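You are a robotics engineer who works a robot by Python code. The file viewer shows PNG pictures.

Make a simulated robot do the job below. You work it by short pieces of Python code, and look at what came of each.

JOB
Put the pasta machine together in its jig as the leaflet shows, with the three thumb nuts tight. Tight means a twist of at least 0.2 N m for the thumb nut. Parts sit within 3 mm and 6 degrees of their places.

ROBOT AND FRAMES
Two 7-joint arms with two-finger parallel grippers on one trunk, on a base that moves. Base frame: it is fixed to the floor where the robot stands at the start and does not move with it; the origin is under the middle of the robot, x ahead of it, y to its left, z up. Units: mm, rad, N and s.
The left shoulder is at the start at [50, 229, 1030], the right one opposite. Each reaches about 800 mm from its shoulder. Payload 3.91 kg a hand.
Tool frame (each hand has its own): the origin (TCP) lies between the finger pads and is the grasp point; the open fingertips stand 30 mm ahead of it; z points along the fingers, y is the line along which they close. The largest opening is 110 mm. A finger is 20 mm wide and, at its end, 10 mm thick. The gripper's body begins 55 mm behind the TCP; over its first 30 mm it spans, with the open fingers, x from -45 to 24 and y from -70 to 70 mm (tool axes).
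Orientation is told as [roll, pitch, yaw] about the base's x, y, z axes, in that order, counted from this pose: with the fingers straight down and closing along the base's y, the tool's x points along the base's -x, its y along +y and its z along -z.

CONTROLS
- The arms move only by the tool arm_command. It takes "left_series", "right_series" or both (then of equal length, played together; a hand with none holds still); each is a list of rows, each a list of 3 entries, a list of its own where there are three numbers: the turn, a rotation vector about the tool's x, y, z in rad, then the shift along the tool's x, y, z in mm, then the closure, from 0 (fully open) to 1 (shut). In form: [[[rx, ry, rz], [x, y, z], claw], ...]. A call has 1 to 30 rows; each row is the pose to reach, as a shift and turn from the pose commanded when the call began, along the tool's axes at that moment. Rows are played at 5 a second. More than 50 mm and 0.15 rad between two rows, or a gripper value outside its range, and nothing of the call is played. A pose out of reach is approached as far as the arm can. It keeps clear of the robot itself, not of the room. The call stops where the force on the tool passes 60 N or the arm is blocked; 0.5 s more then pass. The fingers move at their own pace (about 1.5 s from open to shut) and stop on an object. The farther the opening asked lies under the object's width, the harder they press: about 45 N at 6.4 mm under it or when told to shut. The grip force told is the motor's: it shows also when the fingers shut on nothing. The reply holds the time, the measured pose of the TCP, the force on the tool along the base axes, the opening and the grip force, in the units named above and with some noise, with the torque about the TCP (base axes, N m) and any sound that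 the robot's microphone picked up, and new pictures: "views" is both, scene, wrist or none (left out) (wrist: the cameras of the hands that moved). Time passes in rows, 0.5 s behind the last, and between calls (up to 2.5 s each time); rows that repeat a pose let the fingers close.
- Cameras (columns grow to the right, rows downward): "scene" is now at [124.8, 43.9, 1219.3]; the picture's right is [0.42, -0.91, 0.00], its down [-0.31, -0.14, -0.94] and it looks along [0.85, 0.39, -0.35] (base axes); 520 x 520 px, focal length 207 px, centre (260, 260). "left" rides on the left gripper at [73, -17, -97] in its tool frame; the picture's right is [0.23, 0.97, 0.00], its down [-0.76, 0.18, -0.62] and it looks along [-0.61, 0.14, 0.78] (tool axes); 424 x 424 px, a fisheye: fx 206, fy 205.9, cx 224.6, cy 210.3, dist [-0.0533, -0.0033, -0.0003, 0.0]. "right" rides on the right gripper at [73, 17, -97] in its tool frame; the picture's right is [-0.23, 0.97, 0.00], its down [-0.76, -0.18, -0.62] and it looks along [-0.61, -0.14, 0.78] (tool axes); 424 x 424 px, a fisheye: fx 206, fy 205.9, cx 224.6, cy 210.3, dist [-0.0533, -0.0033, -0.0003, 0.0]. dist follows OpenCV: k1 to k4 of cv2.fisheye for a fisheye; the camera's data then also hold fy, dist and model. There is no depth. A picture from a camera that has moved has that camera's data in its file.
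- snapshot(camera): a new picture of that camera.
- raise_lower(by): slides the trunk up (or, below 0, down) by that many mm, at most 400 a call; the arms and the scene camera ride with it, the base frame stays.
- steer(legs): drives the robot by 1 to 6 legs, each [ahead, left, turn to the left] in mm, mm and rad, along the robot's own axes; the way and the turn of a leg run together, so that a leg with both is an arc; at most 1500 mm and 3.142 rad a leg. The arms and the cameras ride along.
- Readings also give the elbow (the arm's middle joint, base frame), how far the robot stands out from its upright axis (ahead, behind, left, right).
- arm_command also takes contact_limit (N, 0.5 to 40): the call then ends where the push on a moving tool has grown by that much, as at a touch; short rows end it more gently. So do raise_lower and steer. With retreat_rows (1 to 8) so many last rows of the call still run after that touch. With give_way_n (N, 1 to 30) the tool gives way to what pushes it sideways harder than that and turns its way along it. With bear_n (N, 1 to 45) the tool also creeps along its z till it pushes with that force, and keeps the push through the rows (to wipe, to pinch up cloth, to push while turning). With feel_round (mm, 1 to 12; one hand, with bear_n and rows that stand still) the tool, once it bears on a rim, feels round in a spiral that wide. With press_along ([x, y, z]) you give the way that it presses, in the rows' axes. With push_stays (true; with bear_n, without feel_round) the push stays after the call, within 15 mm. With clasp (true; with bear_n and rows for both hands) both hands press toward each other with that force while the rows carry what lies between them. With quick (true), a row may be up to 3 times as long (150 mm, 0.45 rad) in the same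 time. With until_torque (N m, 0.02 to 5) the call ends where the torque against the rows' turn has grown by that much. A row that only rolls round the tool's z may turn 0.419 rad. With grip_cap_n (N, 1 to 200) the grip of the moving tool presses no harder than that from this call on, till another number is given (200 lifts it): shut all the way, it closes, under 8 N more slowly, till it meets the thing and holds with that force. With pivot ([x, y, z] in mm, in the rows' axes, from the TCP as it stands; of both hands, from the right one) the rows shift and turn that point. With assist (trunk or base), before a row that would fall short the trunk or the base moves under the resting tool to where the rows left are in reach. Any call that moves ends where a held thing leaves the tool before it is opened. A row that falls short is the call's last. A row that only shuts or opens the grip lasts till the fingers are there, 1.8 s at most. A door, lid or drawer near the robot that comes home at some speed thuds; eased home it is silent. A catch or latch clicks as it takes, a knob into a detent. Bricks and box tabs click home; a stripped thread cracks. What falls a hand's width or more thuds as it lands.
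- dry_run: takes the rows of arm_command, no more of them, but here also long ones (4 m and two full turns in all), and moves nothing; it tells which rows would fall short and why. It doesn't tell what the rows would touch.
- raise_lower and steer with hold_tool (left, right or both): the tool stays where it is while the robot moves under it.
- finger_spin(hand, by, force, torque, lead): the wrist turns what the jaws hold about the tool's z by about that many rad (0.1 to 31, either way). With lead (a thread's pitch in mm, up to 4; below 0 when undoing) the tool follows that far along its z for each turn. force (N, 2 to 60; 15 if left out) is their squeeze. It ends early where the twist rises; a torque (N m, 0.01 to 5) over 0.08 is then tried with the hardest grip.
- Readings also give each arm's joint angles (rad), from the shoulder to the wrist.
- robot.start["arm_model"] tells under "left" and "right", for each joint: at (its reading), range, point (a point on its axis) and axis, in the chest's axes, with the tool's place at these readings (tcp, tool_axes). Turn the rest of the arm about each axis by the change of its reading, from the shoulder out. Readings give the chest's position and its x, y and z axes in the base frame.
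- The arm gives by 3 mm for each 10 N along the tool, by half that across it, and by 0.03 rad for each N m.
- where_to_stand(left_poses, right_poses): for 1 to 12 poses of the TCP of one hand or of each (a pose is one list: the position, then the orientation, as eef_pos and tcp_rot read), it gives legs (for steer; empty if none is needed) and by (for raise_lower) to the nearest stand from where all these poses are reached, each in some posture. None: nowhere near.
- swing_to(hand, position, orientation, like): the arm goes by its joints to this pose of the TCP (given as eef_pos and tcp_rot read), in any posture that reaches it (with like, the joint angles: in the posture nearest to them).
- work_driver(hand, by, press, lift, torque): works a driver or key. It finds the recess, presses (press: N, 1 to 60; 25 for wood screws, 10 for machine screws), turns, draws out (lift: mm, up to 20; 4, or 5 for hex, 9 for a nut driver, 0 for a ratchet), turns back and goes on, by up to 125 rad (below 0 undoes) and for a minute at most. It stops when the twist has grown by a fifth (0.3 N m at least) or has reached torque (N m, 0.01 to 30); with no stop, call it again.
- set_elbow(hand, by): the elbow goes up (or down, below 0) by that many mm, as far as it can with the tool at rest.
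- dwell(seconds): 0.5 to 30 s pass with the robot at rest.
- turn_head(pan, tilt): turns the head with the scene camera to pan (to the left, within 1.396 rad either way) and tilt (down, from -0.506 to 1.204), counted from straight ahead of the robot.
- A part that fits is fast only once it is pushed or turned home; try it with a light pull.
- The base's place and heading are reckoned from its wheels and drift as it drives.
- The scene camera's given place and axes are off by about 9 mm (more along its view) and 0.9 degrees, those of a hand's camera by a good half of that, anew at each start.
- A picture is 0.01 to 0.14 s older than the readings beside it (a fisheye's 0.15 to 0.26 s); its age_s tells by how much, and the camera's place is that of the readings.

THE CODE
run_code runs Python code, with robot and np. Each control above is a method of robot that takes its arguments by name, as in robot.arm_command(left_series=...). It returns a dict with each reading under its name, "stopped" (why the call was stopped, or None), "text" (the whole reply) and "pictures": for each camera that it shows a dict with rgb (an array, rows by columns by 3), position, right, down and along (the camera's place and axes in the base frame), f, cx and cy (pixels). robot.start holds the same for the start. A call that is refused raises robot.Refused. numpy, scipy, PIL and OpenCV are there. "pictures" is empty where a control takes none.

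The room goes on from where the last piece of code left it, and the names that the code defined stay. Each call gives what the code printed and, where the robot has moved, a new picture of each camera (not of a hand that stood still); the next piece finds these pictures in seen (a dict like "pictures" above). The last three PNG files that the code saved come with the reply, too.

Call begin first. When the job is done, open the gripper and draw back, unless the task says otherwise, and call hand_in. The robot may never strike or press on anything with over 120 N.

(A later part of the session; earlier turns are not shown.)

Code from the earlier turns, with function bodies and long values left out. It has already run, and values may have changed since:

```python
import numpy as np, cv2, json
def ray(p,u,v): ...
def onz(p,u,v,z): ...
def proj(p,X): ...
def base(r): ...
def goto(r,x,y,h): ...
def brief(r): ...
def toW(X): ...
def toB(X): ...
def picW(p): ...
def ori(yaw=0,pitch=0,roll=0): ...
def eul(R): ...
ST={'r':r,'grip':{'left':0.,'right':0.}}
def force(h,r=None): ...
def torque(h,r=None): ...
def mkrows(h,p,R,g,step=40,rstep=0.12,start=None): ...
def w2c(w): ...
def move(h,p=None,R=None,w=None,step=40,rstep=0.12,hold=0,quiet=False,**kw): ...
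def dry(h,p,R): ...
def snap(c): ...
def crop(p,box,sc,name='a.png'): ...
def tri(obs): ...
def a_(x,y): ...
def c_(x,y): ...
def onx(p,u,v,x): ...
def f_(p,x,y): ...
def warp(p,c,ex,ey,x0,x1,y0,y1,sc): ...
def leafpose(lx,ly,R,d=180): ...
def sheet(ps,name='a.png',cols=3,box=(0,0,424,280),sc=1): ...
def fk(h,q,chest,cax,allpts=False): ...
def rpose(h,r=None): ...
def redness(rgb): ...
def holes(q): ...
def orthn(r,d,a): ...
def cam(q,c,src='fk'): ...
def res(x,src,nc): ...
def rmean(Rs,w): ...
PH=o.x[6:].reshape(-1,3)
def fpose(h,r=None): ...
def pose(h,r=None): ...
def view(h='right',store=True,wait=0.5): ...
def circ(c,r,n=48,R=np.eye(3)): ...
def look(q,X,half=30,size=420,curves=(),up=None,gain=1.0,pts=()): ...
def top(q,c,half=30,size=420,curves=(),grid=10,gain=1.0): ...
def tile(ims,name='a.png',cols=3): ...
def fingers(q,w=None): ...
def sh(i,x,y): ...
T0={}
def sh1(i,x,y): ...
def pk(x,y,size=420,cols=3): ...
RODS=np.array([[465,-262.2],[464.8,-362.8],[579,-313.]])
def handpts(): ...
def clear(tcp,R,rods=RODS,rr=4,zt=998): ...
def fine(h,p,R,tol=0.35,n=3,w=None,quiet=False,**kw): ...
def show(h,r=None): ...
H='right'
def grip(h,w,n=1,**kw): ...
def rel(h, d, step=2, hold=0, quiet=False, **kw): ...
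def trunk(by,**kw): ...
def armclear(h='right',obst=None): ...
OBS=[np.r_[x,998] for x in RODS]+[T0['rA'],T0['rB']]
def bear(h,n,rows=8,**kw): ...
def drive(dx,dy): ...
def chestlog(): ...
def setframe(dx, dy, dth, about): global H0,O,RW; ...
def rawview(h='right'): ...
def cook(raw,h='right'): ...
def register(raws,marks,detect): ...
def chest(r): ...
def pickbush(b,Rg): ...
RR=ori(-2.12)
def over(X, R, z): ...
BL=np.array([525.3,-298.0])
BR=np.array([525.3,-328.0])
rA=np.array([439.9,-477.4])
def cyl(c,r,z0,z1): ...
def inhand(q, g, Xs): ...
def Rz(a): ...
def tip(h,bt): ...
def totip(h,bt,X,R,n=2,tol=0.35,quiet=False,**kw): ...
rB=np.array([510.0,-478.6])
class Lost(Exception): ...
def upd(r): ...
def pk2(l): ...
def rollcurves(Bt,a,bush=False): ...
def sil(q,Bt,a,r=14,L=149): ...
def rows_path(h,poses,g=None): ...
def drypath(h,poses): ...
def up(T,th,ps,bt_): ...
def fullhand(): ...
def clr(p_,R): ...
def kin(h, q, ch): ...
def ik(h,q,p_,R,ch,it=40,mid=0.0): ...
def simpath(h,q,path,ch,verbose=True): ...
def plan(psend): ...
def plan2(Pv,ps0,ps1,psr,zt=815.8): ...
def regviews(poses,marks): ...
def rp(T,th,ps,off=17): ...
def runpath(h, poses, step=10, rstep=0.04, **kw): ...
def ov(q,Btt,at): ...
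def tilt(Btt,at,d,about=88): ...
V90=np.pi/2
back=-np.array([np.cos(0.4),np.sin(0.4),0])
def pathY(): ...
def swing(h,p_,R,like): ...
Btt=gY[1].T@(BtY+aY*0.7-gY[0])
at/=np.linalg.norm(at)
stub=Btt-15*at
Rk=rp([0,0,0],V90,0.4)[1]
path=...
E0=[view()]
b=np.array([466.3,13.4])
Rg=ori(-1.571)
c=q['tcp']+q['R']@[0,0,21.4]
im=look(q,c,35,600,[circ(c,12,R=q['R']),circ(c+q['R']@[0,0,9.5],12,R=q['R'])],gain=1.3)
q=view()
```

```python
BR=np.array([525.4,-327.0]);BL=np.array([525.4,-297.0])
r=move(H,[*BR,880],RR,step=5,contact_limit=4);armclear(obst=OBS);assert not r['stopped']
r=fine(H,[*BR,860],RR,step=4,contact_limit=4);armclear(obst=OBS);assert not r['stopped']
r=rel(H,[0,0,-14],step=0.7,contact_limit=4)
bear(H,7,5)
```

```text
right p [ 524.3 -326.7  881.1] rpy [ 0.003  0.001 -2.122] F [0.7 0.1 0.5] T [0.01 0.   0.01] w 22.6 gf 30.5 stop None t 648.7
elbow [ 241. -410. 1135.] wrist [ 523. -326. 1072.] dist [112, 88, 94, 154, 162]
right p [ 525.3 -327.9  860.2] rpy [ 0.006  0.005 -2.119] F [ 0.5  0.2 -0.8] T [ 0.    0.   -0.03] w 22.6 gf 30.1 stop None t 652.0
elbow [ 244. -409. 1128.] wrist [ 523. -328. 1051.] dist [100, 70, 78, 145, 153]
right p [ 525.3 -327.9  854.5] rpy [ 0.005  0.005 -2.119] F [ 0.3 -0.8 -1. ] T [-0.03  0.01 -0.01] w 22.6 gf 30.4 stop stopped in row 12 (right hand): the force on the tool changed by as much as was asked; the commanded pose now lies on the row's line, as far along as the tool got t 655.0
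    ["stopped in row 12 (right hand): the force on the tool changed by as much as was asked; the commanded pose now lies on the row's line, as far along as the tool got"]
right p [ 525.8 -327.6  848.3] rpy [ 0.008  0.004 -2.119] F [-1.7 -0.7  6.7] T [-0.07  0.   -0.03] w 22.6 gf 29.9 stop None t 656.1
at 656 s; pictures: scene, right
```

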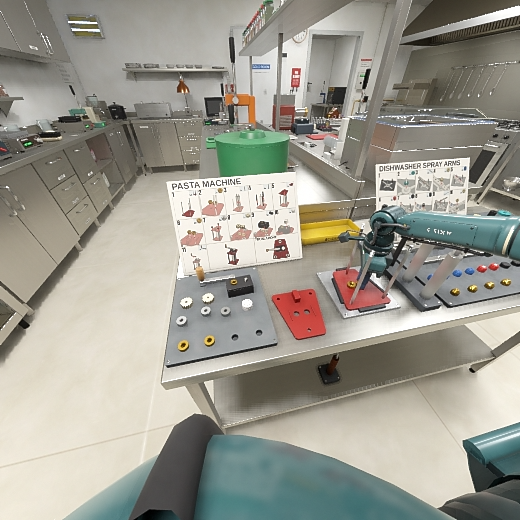

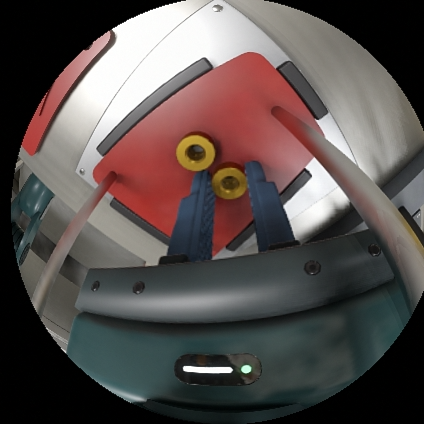

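```python
rel(H,[0,0,2],step=1.3,quiet=True)
grip(H,31,2)
move(H,[525.5,-327.3,885],RR,step=6,quiet=True)
q=view();LK=[];im0=look(q,np.r_[525,-313,825],35,420,[circ(np.r_[BL,827.3],12),circ(np.r_[BR,827.3],12)])
move(H,[525.3,-327.3,1060],RR,step=12)
B0=[]
for X,R_ in [(rA,ori(-3.14)),(rB,ori(-3.14)),(rB,ori(-1.57)),(rA,ori(-1.57))]:
    t=over(X,R_,1048);d=dry(H,t,R_)['text']
    if not d.startswith('every'): print(d[:150]);continue
    move(H,t,R_,w=80,rstep=0.145,quiet=True);B0.append((view(),X));armclear(obst=OBS)
tile([im0]+[top(q,np.r_[X[:2],1005],15,420,grid=5) for q,X in B0],cols=3);print(ST['r']['right_joint angles'])
```

```text
right p [ 525.  -327.4  845.9] rpy [ 0.002  0.002 -2.118] F [0.8 0.2 0.4] T [ 0.01 -0.02  0.  ] w 30.8 gf 0.1 stop None t 657.6
right p [ 525.7 -326.3 1063.7] rpy [ 0.004  0.003 -2.126] F [0.8 0.4 0.2] T [0.   0.   0.01] w 30.8 gf 0.0 stop None t 663.2
elbow [  93. -453. 1132.] wrist [ 374. -466. 1237.] dist [327, 275, 350, 245, 269]
elbow [ 150. -445. 1157.] wrist [ 439. -465. 1238.] dist [311, 258, 317, 230, 245]
elbow [ 240. -407. 1178.] wrist [ 500. -545. 1242.] dist [310, 258, 334, 220, 236]
elbow [ 155. -444. 1157.] wrist [ 425. -548. 1238.] dist [353, 291, 369, 237, 258]
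[1.895, 1.382, -1.606, 1.103, -1.639, 1.857, -1.869]
at 671 s; pictures: scene, right, a.png
```

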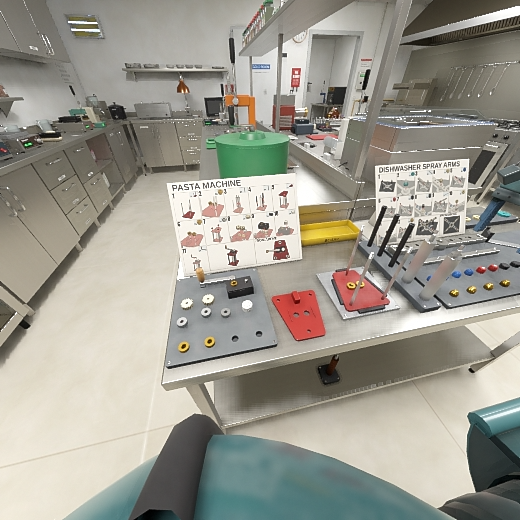

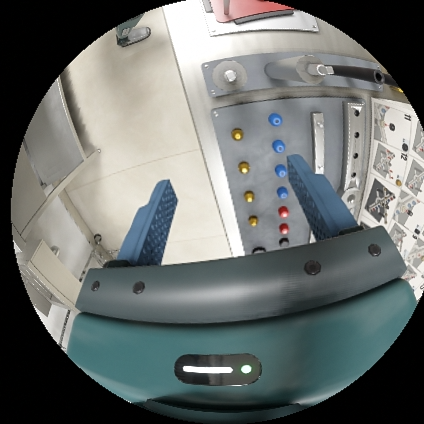

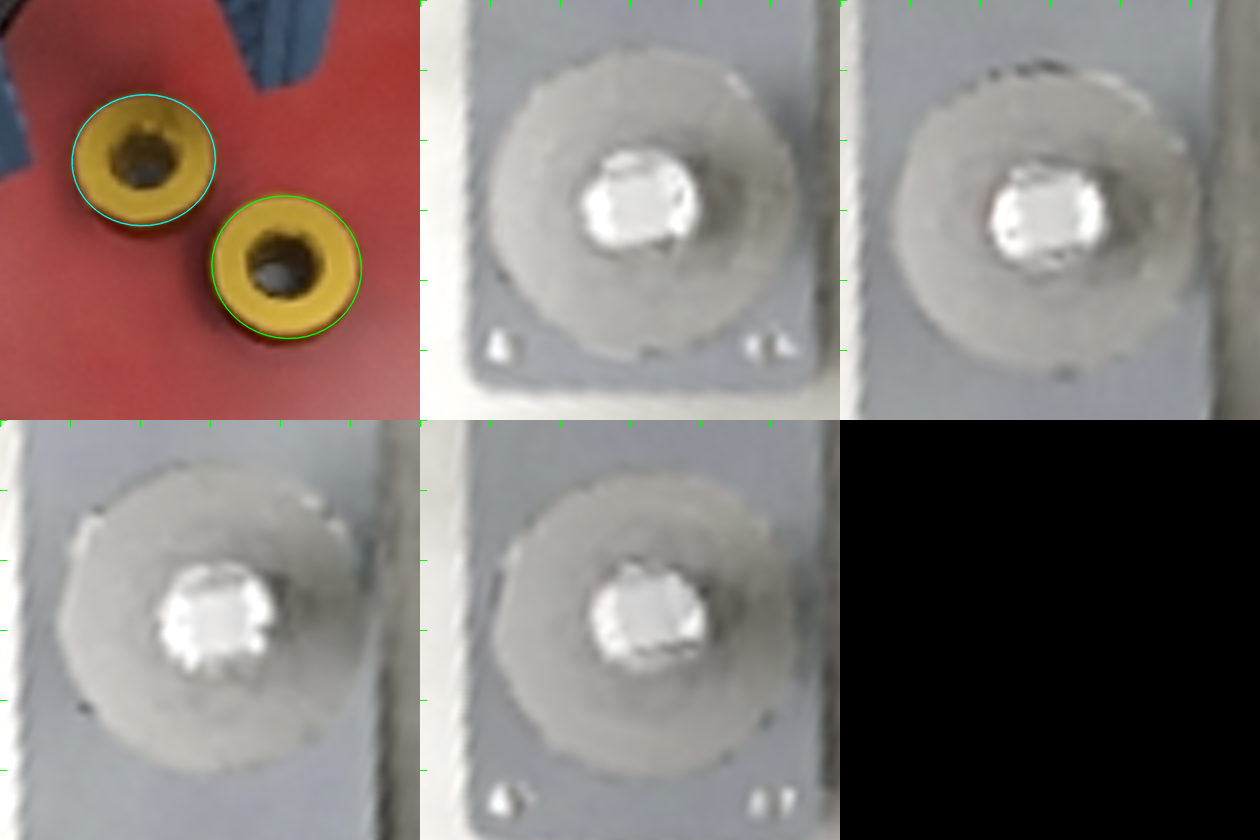

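```python
rA=np.array([440.6,-478.3]);rB=np.array([510.4,-478.6])
R_=ori(-3.14);B1=[]
move(H,over(rA,R_,1048),R_,w=80,rstep=0.145,quiet=True)
move(H,over(rA,R_,975),R_,step=8,contact_limit=4,quiet=True);B1.append((view(),rA))
move(H,over(rA,R_,1048),R_,step=20,quiet=True)
move(H,over(rB,R_,1048),R_,quiet=True)
move(H,over(rB,R_,975),R_,step=8,contact_limit=4);B1.append((view(),rB))
def sq(c,s_,a): 
    t=a+np.pi/4+np.arange(5)*np.pi/2;return np.asarray(c,float)+np.stack([np.cos(t),np.sin(t),0*t],-1)*s_/np.sqrt(2)
LK=[];tile([top(q,np.r_[X[:2],1005.5],9,600,grid=3,gain=0.6) for q,X in B1])
```

```text
right p [ 442.2 -468.1  974.5] rpy [0.    0.003 3.138] F [ 0.7 -0.8  0.4] T [0.   0.02 0.02] w 80.5 gf 0.1 stop None t 683.0
at 684 s; pictures: scene, right, a.png
```

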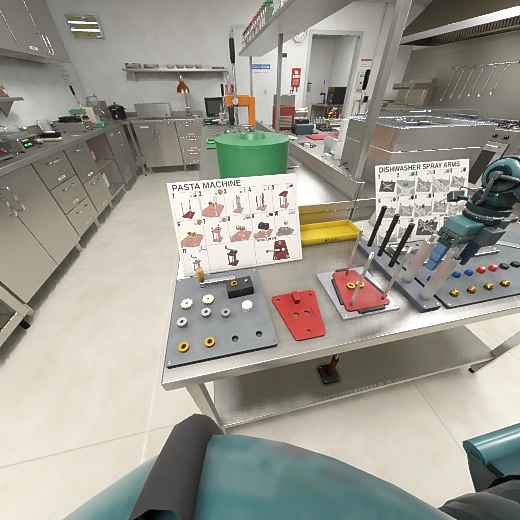

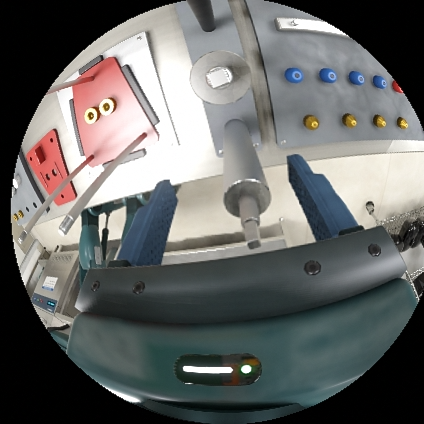

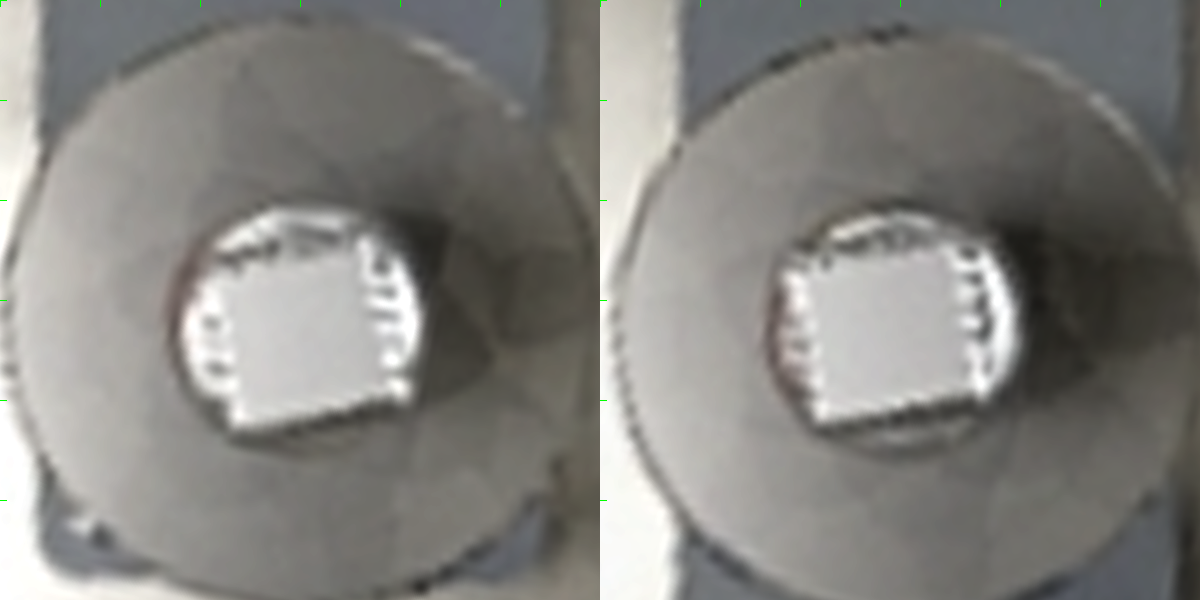

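```python
rA=np.array([439.9,-478.4]);rB=np.array([509.8,-478.5])
move(H,pose(H)[0]*[1,1,0]+[0,0,1055],ori(-3.14),step=15,quiet=True)
def pickroller(c,ang):
    Rg=ori(-1.571+ang)
    fine(H,[*c,1050],Rg,w=46,rstep=0.145,quiet=True)
    r=fine(H,[*c,960],Rg,step=6,contact_limit=4,tol=0.3);armclear(obst=OBS[:3]);assert not r['stopped']
    grip(H,0,3)
    g=pose(H)
    rel(H,[0,0,34],step=2,contact_limit=16)
    bt=g[1].T@(np.r_[c,822]-g[0]);Rt=Rz(-ang)@g[1]
    q=view();cv=inhand(q,g,cyl(c,14,822,971))
    return bt,Rt,g,[look(q,cv[1].mean(0),35,420,cv),look(q,cv[0].mean(0),35,420,cv)]
LK=[]
bt,Rt,gB,ims=pickroller(rB,0.185);print(bt)
r=runpath(H,[(np.r_[x,y,856]-Rt@bt,Rt) for x,y in [(522,-430),(525,-380),(525.4,-297)]],step=7,contact_limit=4);assert not r['stopped']
totip(H,bt,np.r_[BL,849],Rt,step=3,contact_limit=4)
q=view();cv=inhand(q,gB,cyl(rB,14,822,971))
tile(ims+[look(q,np.r_[BL,828],35,420,[circ(np.r_[BL,827.3],12),cv[1]])])
```

```text
right p [ 511.  -478.1  960.4] rpy [ 0.003 -0.001 -1.385] F [-0.4  0.6  0. ] T [-0.01 -0.04  0.  ] w 46.2 gf 0.2 stop None t 695.9
elbow [ 214. -424. 1132.] wrist [ 510. -478. 1151.] dist [252, 182, 235]
right p [ 511.2 -477.4  960.4] rpy [ 0.002  0.    -1.381] F [ 0.3 -0.8  0. ] T [-0.02  0.02  0.01] w 27.6 gf 30.8 stop None t 697.5
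right p [ 511.6 -478.4  993.7] rpy [ 0.002 -0.    -1.382] F [ 0.1  0.8 -3. ] T [-0.01 -0.02  0.  ] w 27.6 gf 31.1 stop None t 701.2
[ -0.79817364  -1.78533118 138.34838348]
right p [ 527.3 -295.8  994.7] rpy [-0.003 -0.003 -1.565] F [ 1.3 -0.4 -3.3] T [-0.03 -0.02  0.01] w 27.6 gf 31.0 stop None t 709.4
right p [ 527.7 -295.9  986.7] rpy [-0.005 -0.002 -1.563] F [-0.4 -1.  -4.1] T [ 0.   -0.01 -0.03] w 27.6 gf 30.7 stop None t 711.5
   tip [ 525.27 -296.96  848.4 ]
at 712 s; pictures: scene, right, a.png
```

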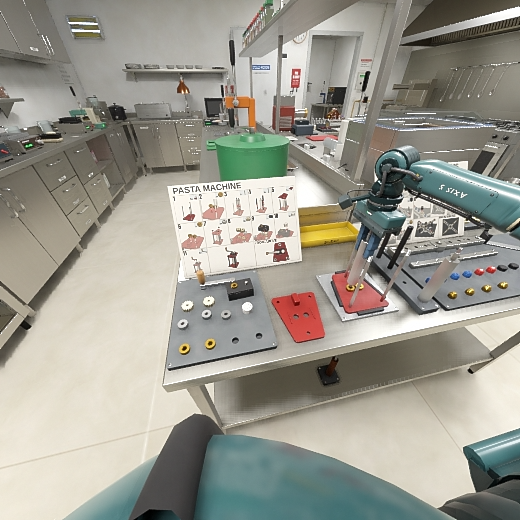

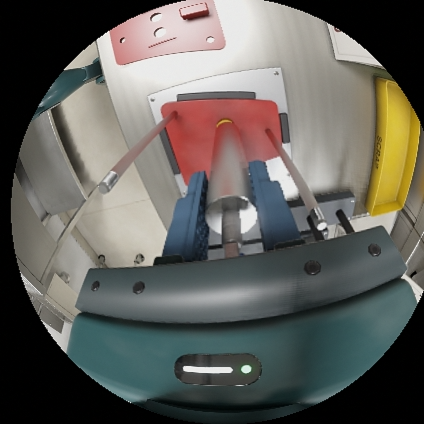

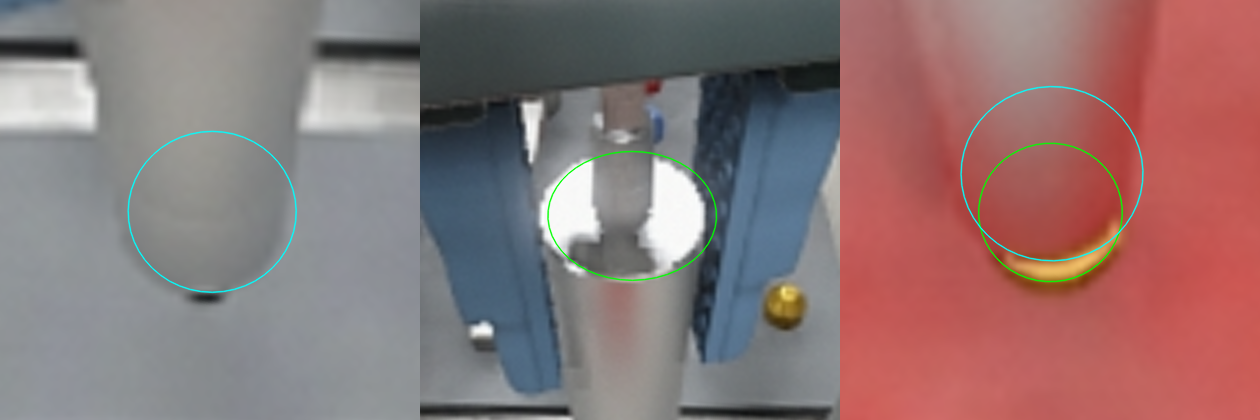

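```python
grip(H,0,2,grip_cap_n=200)
bt[1]=0;Rt=ori(-1.566)
totip(H,bt,np.r_[BL,847],Rt,step=3,contact_limit=4)
r=rel(H,[0,0,-23],step=0.8,contact_limit=5);print(tip(H,bt))
```

```text
right p [ 527.6 -296.5  986.7] rpy [-0.005 -0.002 -1.564] F [-0.3  0.2 -4.1] T [-0.04  0.   -0.04] w 27.7 gf 44.2 stop None t 712.5
right p [ 524.9 -295.6  985.2] rpy [-0.004 -0.    -1.564] F [-0.6 -0.7 -2.2] T [ 0.02 -0.01  0.  ] w 27.7 gf 45.1 stop None t 714.2
   tip [ 524.36 -296.37  846.9 ]
right p [ 524.8 -296.1  967. ] rpy [-0.     0.002 -1.571] F [ 0.  -0.6 -1.8] T [-0.08 -0.02 -0.02] w 27.7 gf 44.4 stop stopped in row 29 (right hand): the force on the tool changed by as much as was asked; the commanded pose now lies on the row's line, as far along as the tool got t 720.5
    ["stopped in row 29 (right hand): the force on the tool changed by as much as was asked; the commanded pose now lies on the row's line, as far along as the tool got"]
[ 524.75369117 -296.6740044   828.65491776]
at 721 s; pictures: scene, right
```

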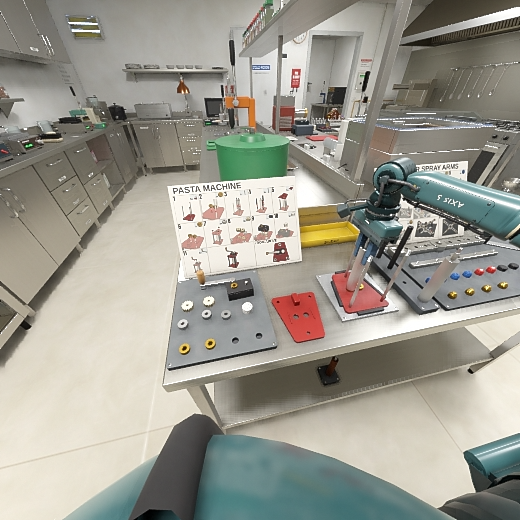

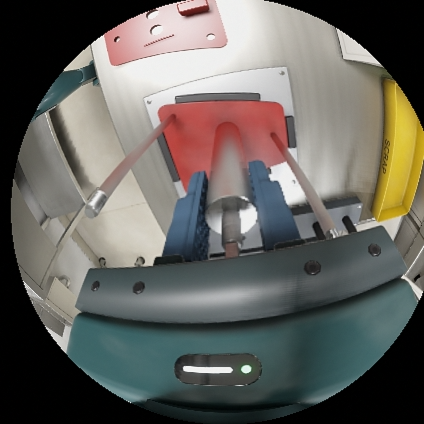

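```python
r=rel(H,[0,0,-3],step=0.5,contact_limit=6);print(tip(H,bt))
grip(H,44,3)
rel(H,[0,0,90],step=10)
LK=[];q=view();im0=look(q,np.r_[BL,985],40,420,cyl(BL,14,828,976.5)+cyl(BL,5,976.5,1011))
bt,Rt,gA,ims=pickroller(rA,0.21);print(bt);bt[1]=0
Rt=ori(-1.571)
r=runpath(H,[(np.r_[x,y,856]-Rt@bt,Rt) for x,y in [(500,-440),(525,-390),(525.4,-335)]],step=7,contact_limit=4);assert not r['stopped']
totip(H,bt,np.r_[BR+[0,-2],849],Rt,step=2,contact_limit=3)
q=view()
tile([im0]+ims+[look(q,np.r_[BR,975],45,420,cyl(BL,14,828,976.5)+[circ(tip(H,bt)+[0,0,149],14)])],cols=2)
```

```text
right p [ 524.4 -296.8  966.6] rpy [-0.001  0.002 -1.573] F [ 0.1  0.3 -1.9] T [-0.03 -0.06  0.01] w 27.7 gf 44.4 stop stopped in row 6 (right hand): the force on the tool changed by as much as was asked; the commanded pose now lies on the row's line, as far along as the tool got t 722.2
    ["stopped in row 6 (right hand): the force on the tool changed by as much as was asked; the commanded pose now lies on the row's line, as far along as the tool got"]
[ 524.21559392 -297.33024267  828.22338405]
right p [ 525.  -295.1  966.9] rpy [-0.001  0.002 -1.571] F [0.6 0.  0.8] T [-0.01  0.02  0.01] w 44.6 gf 0.0 stop None t 723.2
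right p [ 523.2 -295.  1057.6] rpy [ 0.     0.003 -1.572] F [-0.7  0.6  0.8] T [0.01 0.01 0.  ] w 44.6 gf 0.1 stop None t 725.8
right p [ 439.7 -477.8  958.8] rpy [-0.008  0.    -1.361] F [ 0.2 -0.1 -1.1] T [ 0.02 -0.02 -0.02] w 46.7 gf 0.0 stop None t 735.5
elbow [ 142. -448. 1135.] wrist [ 440. -478. 1149.] dist [264, 192, 263]
right p [ 440.  -477.6  958.7] rpy [-0.001  0.006 -1.36 ] F [ 0.5  0.3 -0.2] T [ 0.   -0.14 -0.04] w 27.6 gf 44.7 stop None t 736.8
right p [ 440.5 -477.4  992.2] rpy [-0.005  0.006 -1.359] F [-0.7 -0.4 -2.8] T [ 0.   -0.01  0.02] w 27.6 gf 44.5 stop None t 740.6
[ -1.60368473  -0.10472088 136.74238149]
right p [ 525.6 -334.6  994.3] rpy [ 0.     0.004 -1.568] F [-0.8  0.4 -3.1] T [ 0.02  0.02 -0.01] w 27.6 gf 45.4 stop None t 748.8
right p [ 526.  -327.5  986.2] rpy [-0.001  0.004 -1.577] F [-0.8  0.3 -3.7] T [-0.04  0.02  0.01] w 27.6 gf 44.9 stop None t 751.7
   tip [ 525.81 -328.59  849.4 ]
at 752 s; pictures: scene, right, a.png
```

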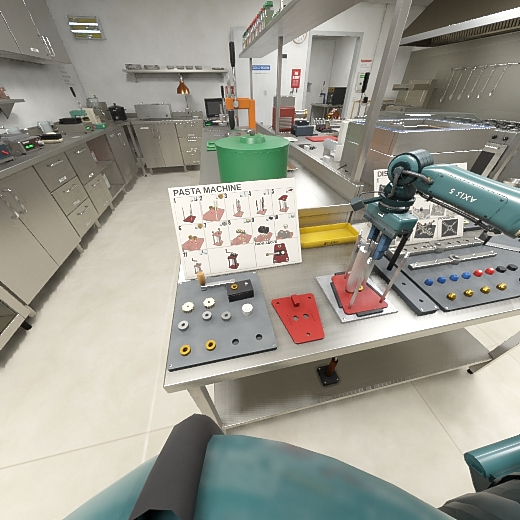

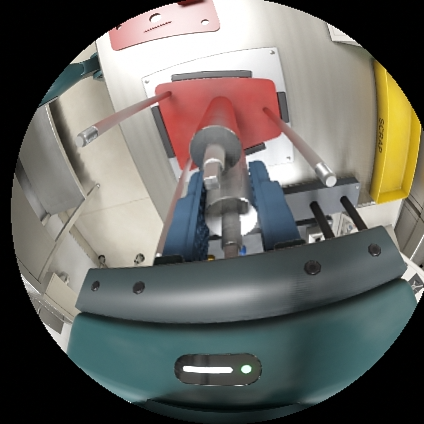

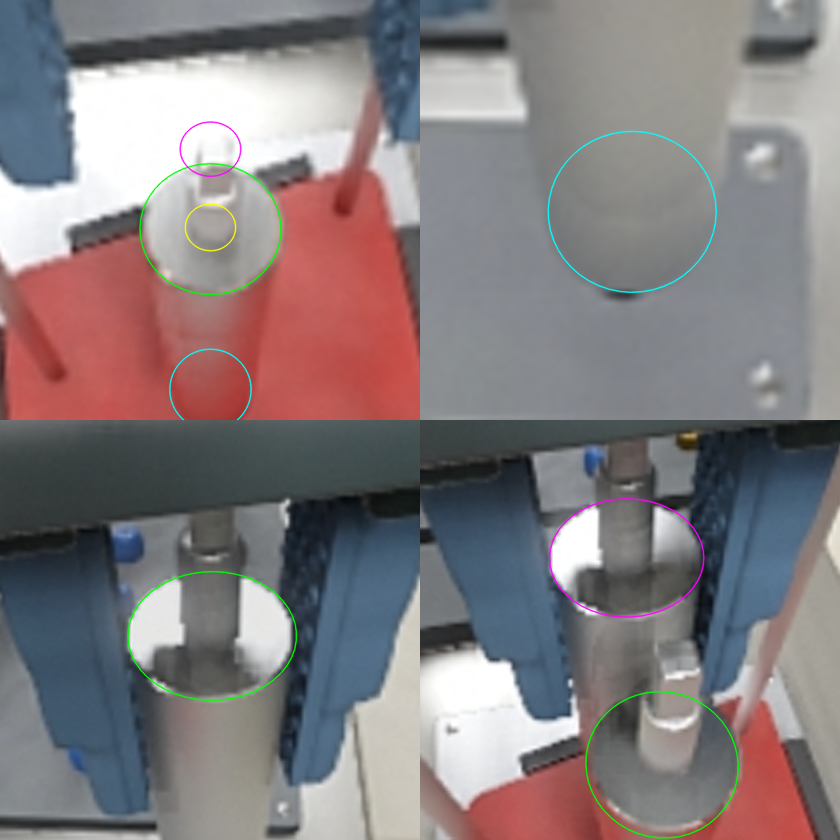

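```python
bt=bt+Rt.T@np.array([0.5,0,0])
totip(H,bt,np.r_[BR+[-0.3,0],847],Rt,step=1,contact_limit=3)
r=rel(H,[0,0,-23],step=0.8,contact_limit=5);print(tip(H,bt))
```

```text
right p [ 524.4 -324.9  983.9] rpy [ 0.004 -0.006 -1.566] F [-0.3 -0.1 -3. ] T [-0.   -0.04  0.  ] w 27.6 gf 45.2 stop None t 754.5
   tip [ 525.39 -327.26  847.14]
right p [ 524.9 -325.4  966. ] rpy [ 0.005 -0.005 -1.567] F [ 1.2 -0.  -1.8] T [-0.    0.03 -0.01] w 27.6 gf 45.9 stop stopped in row 27 (right hand): the force on the tool changed by as much as was asked; the commanded pose now lies on the row's line, as far along as the tool got t 760.5
    ["stopped in row 27 (right hand): the force on the tool changed by as much as was asked; the commanded pose now lies on the row's line, as far along as the tool got"]
[ 526.07581344 -327.78707707  829.24967866]
at 761 s; pictures: scene, right
```

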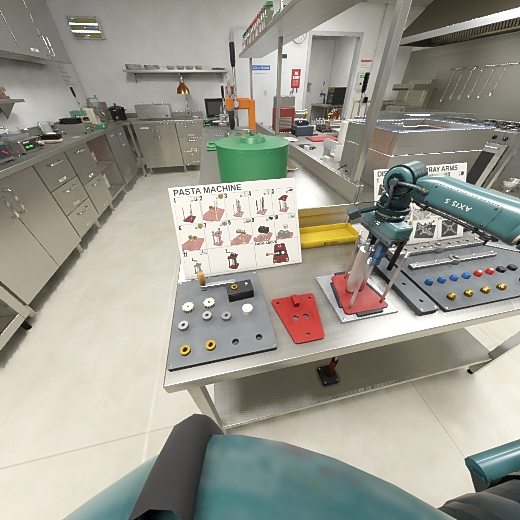

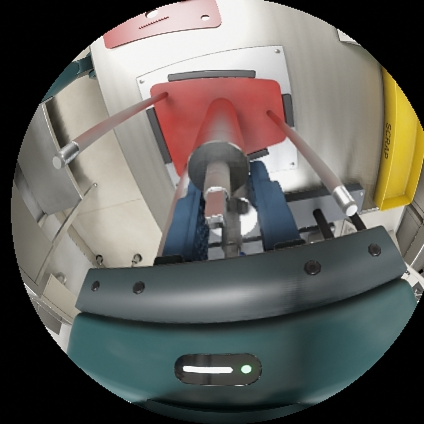

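```python
grip(H,42,3)
rel(H,[0,0,95],step=8)
F0=[]
for p_,R_ in [([457,-300,1055],ori(-3.14)),([525,-380,1055],ori(-1.57)),([570,-320,1055],ori(-0.2,-0.1)),([480,-300,1055],ori(-1.0,0))]:
    move(H,p_,R_,w=110,rstep=0.145,quiet=True);F0.append(view())
LK=[]
tile([look(q,[522,-312,995],75,640,cyl(BL,14,828,976.5)[:1]+cyl(BR,14,828,976.5)[:1],pts=[np.r_[BL,1011],np.r_[BR,1011]]+[np.r_[x+[0,1],998] for x in RODS]) for q in F0],cols=2)
```

```text
right p [ 524.7 -325.9  965.3] rpy [ 0.003 -0.005 -1.568] F [-0.2 -0.7 -0.2] T [ 0.01  0.04 -0.02] w 42.4 gf 0.1 stop None t 761.5
right p [ 525.  -324.5 1061. ] rpy [ 0.003 -0.006 -1.566] F [0.4 0.7 0.4] T [-0.03  0.02  0.  ] w 42.4 gf 0.0 stop None t 764.3
at 775 s; pictures: scene, right, a.png
```

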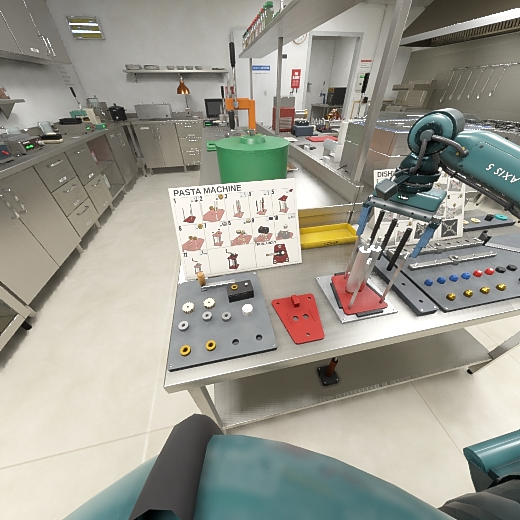

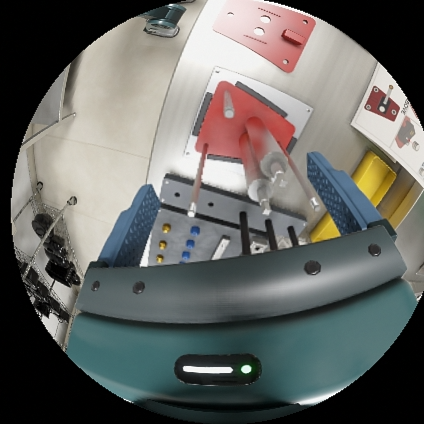

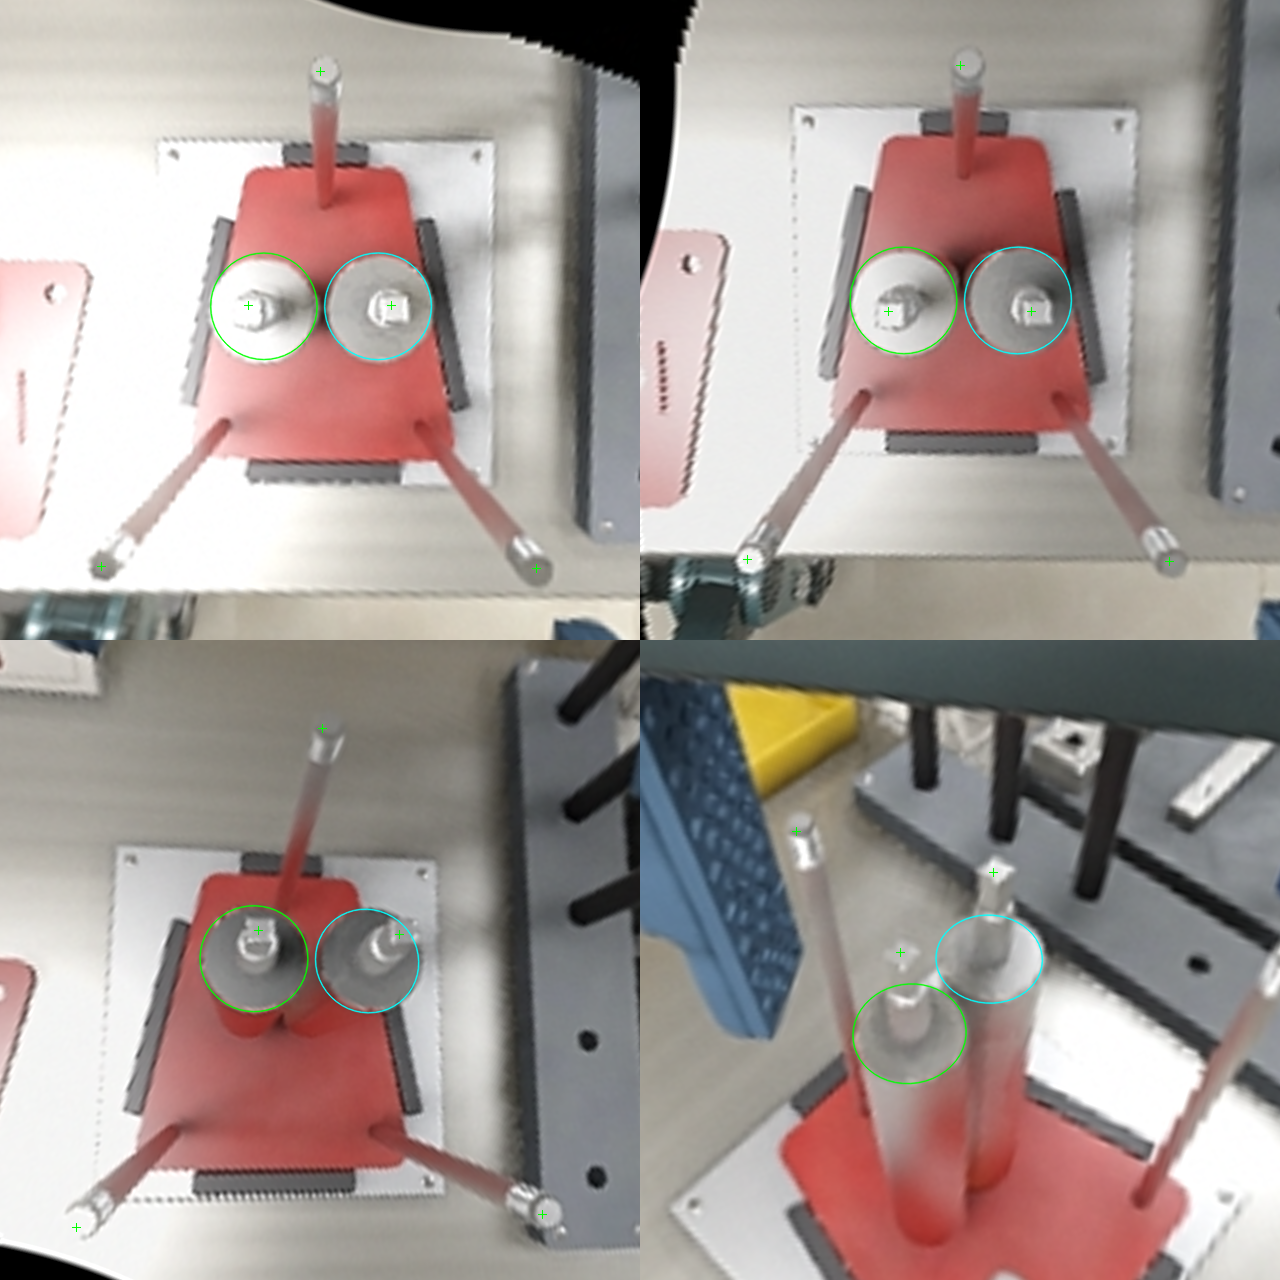

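```python
TIP={}
for n,l in dict(F=[(325,70),(968,64),(326,728),(800,825)],NL=[(104,566),(750,559),(84,1222)],NR=[(535,570),(1172,561),(546,1214)],SL=[(250,310),(891,314),(259,930),(901,955)],SR=[(394,309),(1036,312),(403,931),(995,871)]).items():
    X,e=pk2(l);TIP[n]=X;print(n,X.round(1),e)
move(H,[420,-200,1130],ori(-0.6),quiet=True)
drive(0,-280)
qs=regviews([([490,-130,1060],ori(-0.3)),([480,-120,1055],ori(-1.57)),([480,-110,935],ori(-1.57)),([490,-100,935],ori(-0.3)),([470,-180,1060],ori(0))],PH[[0,1,2,3,4]])
print(toW(ST['r']['chest position']));armclear(obst=OBS[:3])
```

```text
F [ 578.9 -313.3  998.9] [0.3, 0.6, 0.5, 0.2]
NL [ 466.8 -263.4 1002. ] [0.2, 0.3, 0.3]
NR [ 465.3 -361.6  999.9] [0.7, 0.5, 0.5]
SL [ 524.9 -297.2 1010.6] [0.8, 0.5, 0.8, 0.6]
SR [ 525.2 -327.7 1011.2] [0.9, 0.4, 1.0, 0.4]
{'clock': 780.0, 'robot x, y, heading': [1343.1, 193.4, 2.216], 'stopped': None}
reg [ 0.97 -2.76  0.24] 16 0.17
[  33.65747821 -196.56140845 1145.5       ]
elbow [ 378. -469. 1225.] wrist [ 470. -184. 1250.] dist [246, 242, 283]
at 792 s; pictures: scene, right, left
```

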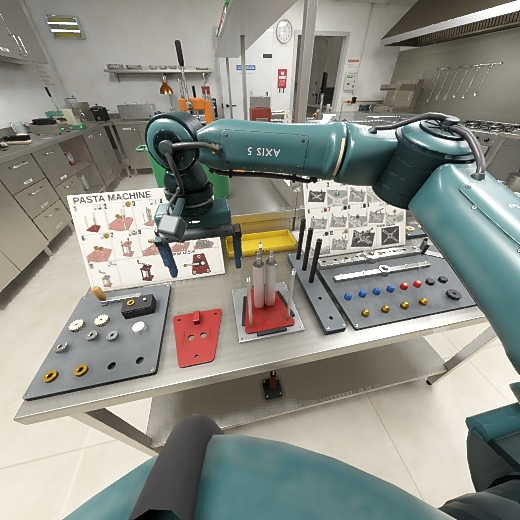

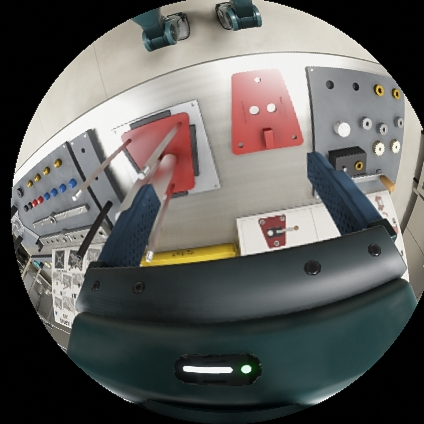

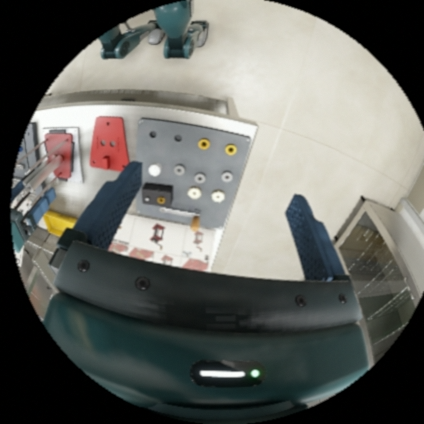

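```python
RT={'NL':np.array([465.6,-262.4,999]),'NR':np.array([465.2,-362.2,999]),'F':np.array([579,-313.3,999.])}
TB={k:T0[k].copy() for k in('t1','t2','t3')}
G0={}
for k,R_ in [('NL',ori(0)),('NR',ori(0)),('F',ori(-1.57)),('t1',ori(-1.57)),('t2',ori(-3.0)),('t3',ori(-3.0))]:
    X={**RT,**TB}[k];t=over(X,R_,1055);d=dry(H,t,R_)['text']
    if not d.startswith('every'): print(k,d[:150]);continue
    move(H,t,R_,w=110,rstep=0.145,quiet=True);G0[k]=view()
LK=[];tile([top(G0[k],{**RT,**TB}[k],12,420,[circ({**RT,**TB}[k],4 if k in RT else 7)],grid=4,gain=1.0 if k in RT else 1.6) for k in G0])
```

```text
at 804 s; pictures: scene, right, a.png
```

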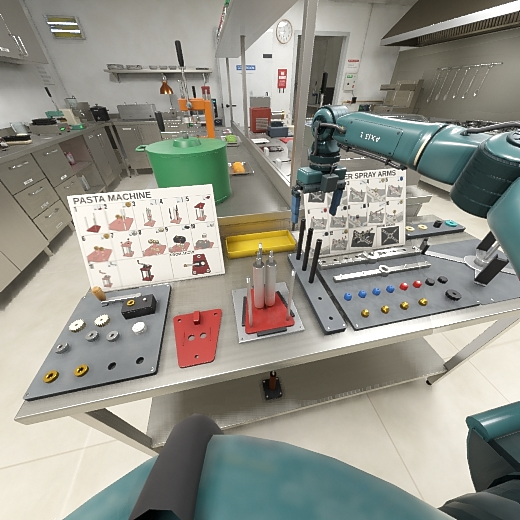

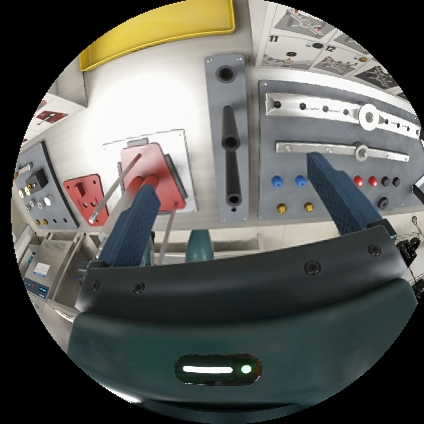

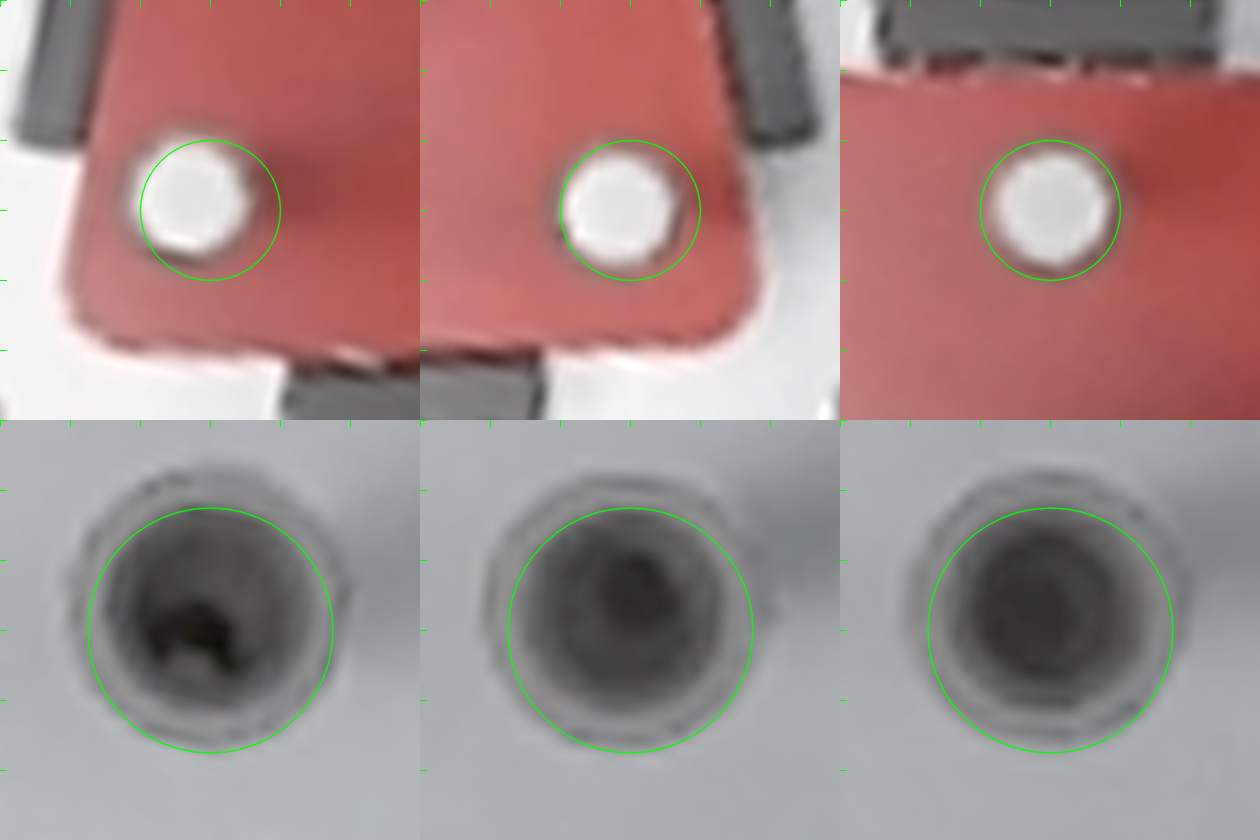

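```python
RT={'NL':np.array([466.1,-261.4,999]),'NR':np.array([465.3,-361.6,999]),'F':np.array([579.1,-313.4,999.])}
TB={'t1':np.array([581.2,-477.8]),'t2':np.array([640.5,-478.6]),'t3':np.array([700.3,-479.0])}
RP=ori(0,-0.25);ZTB=982.5
for k in TB: print(k,dry(H,np.r_[TB[k],ZTB-18]-RP@[0,0,15],RP)['text'][:80],dry(H,np.r_[TB[k],ZTB+60]-RP@[0,0,15],RP)['text'][:80])
def picktube(k):
    c=TB[k];p_=np.r_[c,ZTB-18]-RP@[0,0,15]
    move(H,p_+[0,0,75],RP,w=36,rstep=0.145,quiet=True)
    r=fine(H,p_,RP,step=5,contact_limit=3);assert not r['stopped']
    grip(H,0,3,grip_cap_n=200);g=pose(H)
    r=rel(H,[0,0,50],step=2.5,contact_limit=8);assert not r['stopped']
    bt=g[1].T@(np.r_[c,821.5]-g[0]);print(bt);bt[1]=0
    return bt,g
def tubecv(q,bt):
    B_=q['tcp']+q['R']@bt;a_=q['R']@RP.T@[0,0,1.];return B_,a_,[circ(B_,8),circ(B_+a_*161,8)]+sil(q,B_,a_,8,161)
move(H,[560,-478,1075],ori(-1.5,-0.1),rstep=0.145,quiet=True)
bt,g=picktube('t1')
q=view();LK=[];B_,a_,cv=tubecv(q,bt)
tile([look(q,B_,30,600,cv,gain=1.4),look(q,B_+a_*150,35,600,cv,gain=1.4)])
```

```text
t1 every row is in reach every row is in reach
t2 every row is in reach every row is in reach
t3 every row is in reach every row is in reach
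right p [ 578.  -477.9  979.2] rpy [-0.004 -0.25  -0.004] F [ 0.4  0.9 -0.3] T [0.01 0.01 0.05] w 36.2 gf 0.1 stop None t 814.1
right p [ 578.  -477.8  979.2] rpy [-0.004 -0.25  -0.004] F [ 0.3  0.7 -0.4] T [0.01 0.   0.  ] w 14.8 gf 45.6 stop None t 815.3
right p [ 577.1 -477.  1028.1] rpy [-0.004 -0.251 -0.004] F [-0.6 -0.1 -0.2] T [-0.04  0.    0.01] w 14.8 gf 45.3 stop None t 819.7
[ 35.85775094   0.66767929 153.58840907]
at 820 s; pictures: scene, right, a.png
```

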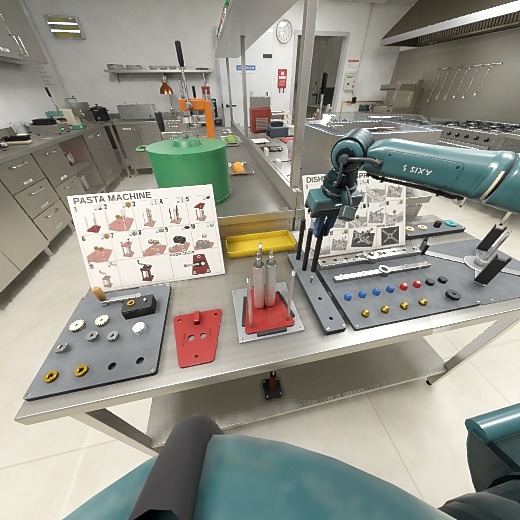

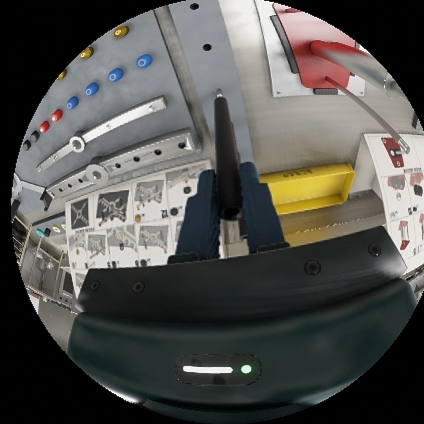

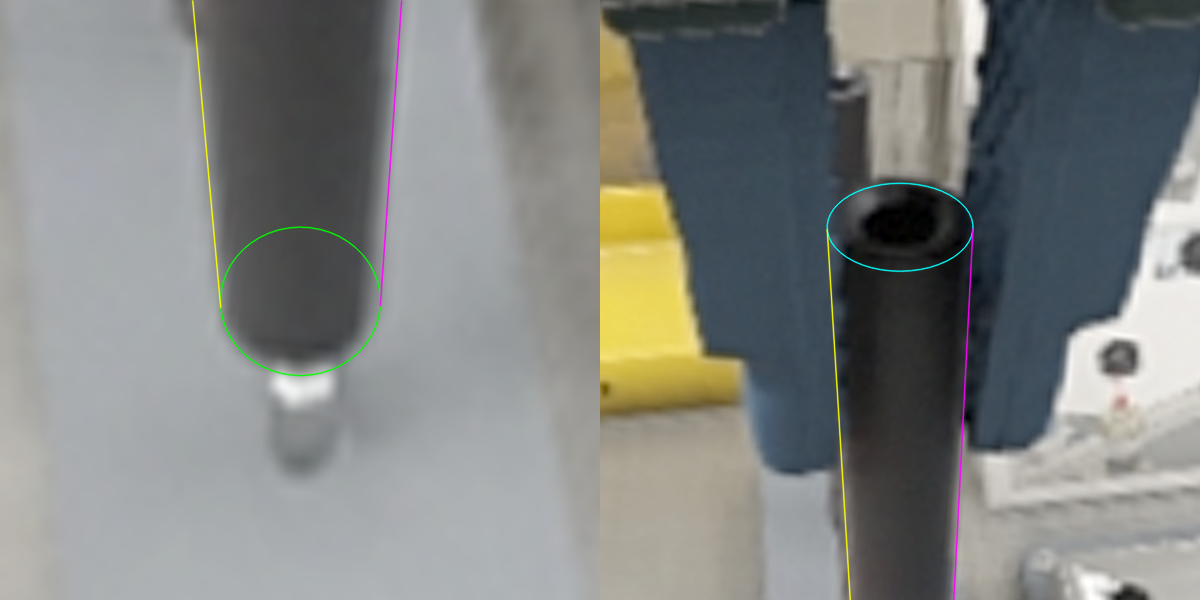

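```python
def overrod(k,bt,c0):
    r=runpath(H,[(np.r_[c0,1018]-RP@bt,RP),(np.r_[RT[k][:2],1018]-RP@bt,RP)],step=14,contact_limit=5);assert not r['stopped']
    totip(H,bt,RT[k]+[0,0,14],RP,step=3,contact_limit=3)
    q=view();B_,a_,cv=tubecv(q,bt)
    return q,[look(q,RT[k]+[0,0,5],22,600,cv[:1]+[circ(RT[k],4),circ(RT[k]-[0,0,14],4)],gain=1.2),look(q,RT[k]+[0,0,5],22,600,gain=1.2)]
LK=[];q,ims=overrod('F',bt,TB['t1']);tile(ims)
S=snap('scene');crop(S,(210,150,330,290),7,'b.png')
```

```text
right p [ 575.3 -313.2 1176. ] rpy [-0.    -0.251 -0.   ] F [-0.2  0.4 -1.1] T [-0.03 -0.01  0.  ] w 14.8 gf 44.7 stop None t 833.1
right p [ 575.9 -313.4 1170.2] rpy [-0.001 -0.25   0.001] F [ 0.4 -0.9  0.2] T [-0.01 -0.   -0.01] w 14.8 gf 45.1 stop None t 834.4
   tip [ 579.1  -313.55 1012.5 ]
at 835 s; pictures: scene, right, a.png, b.png
```

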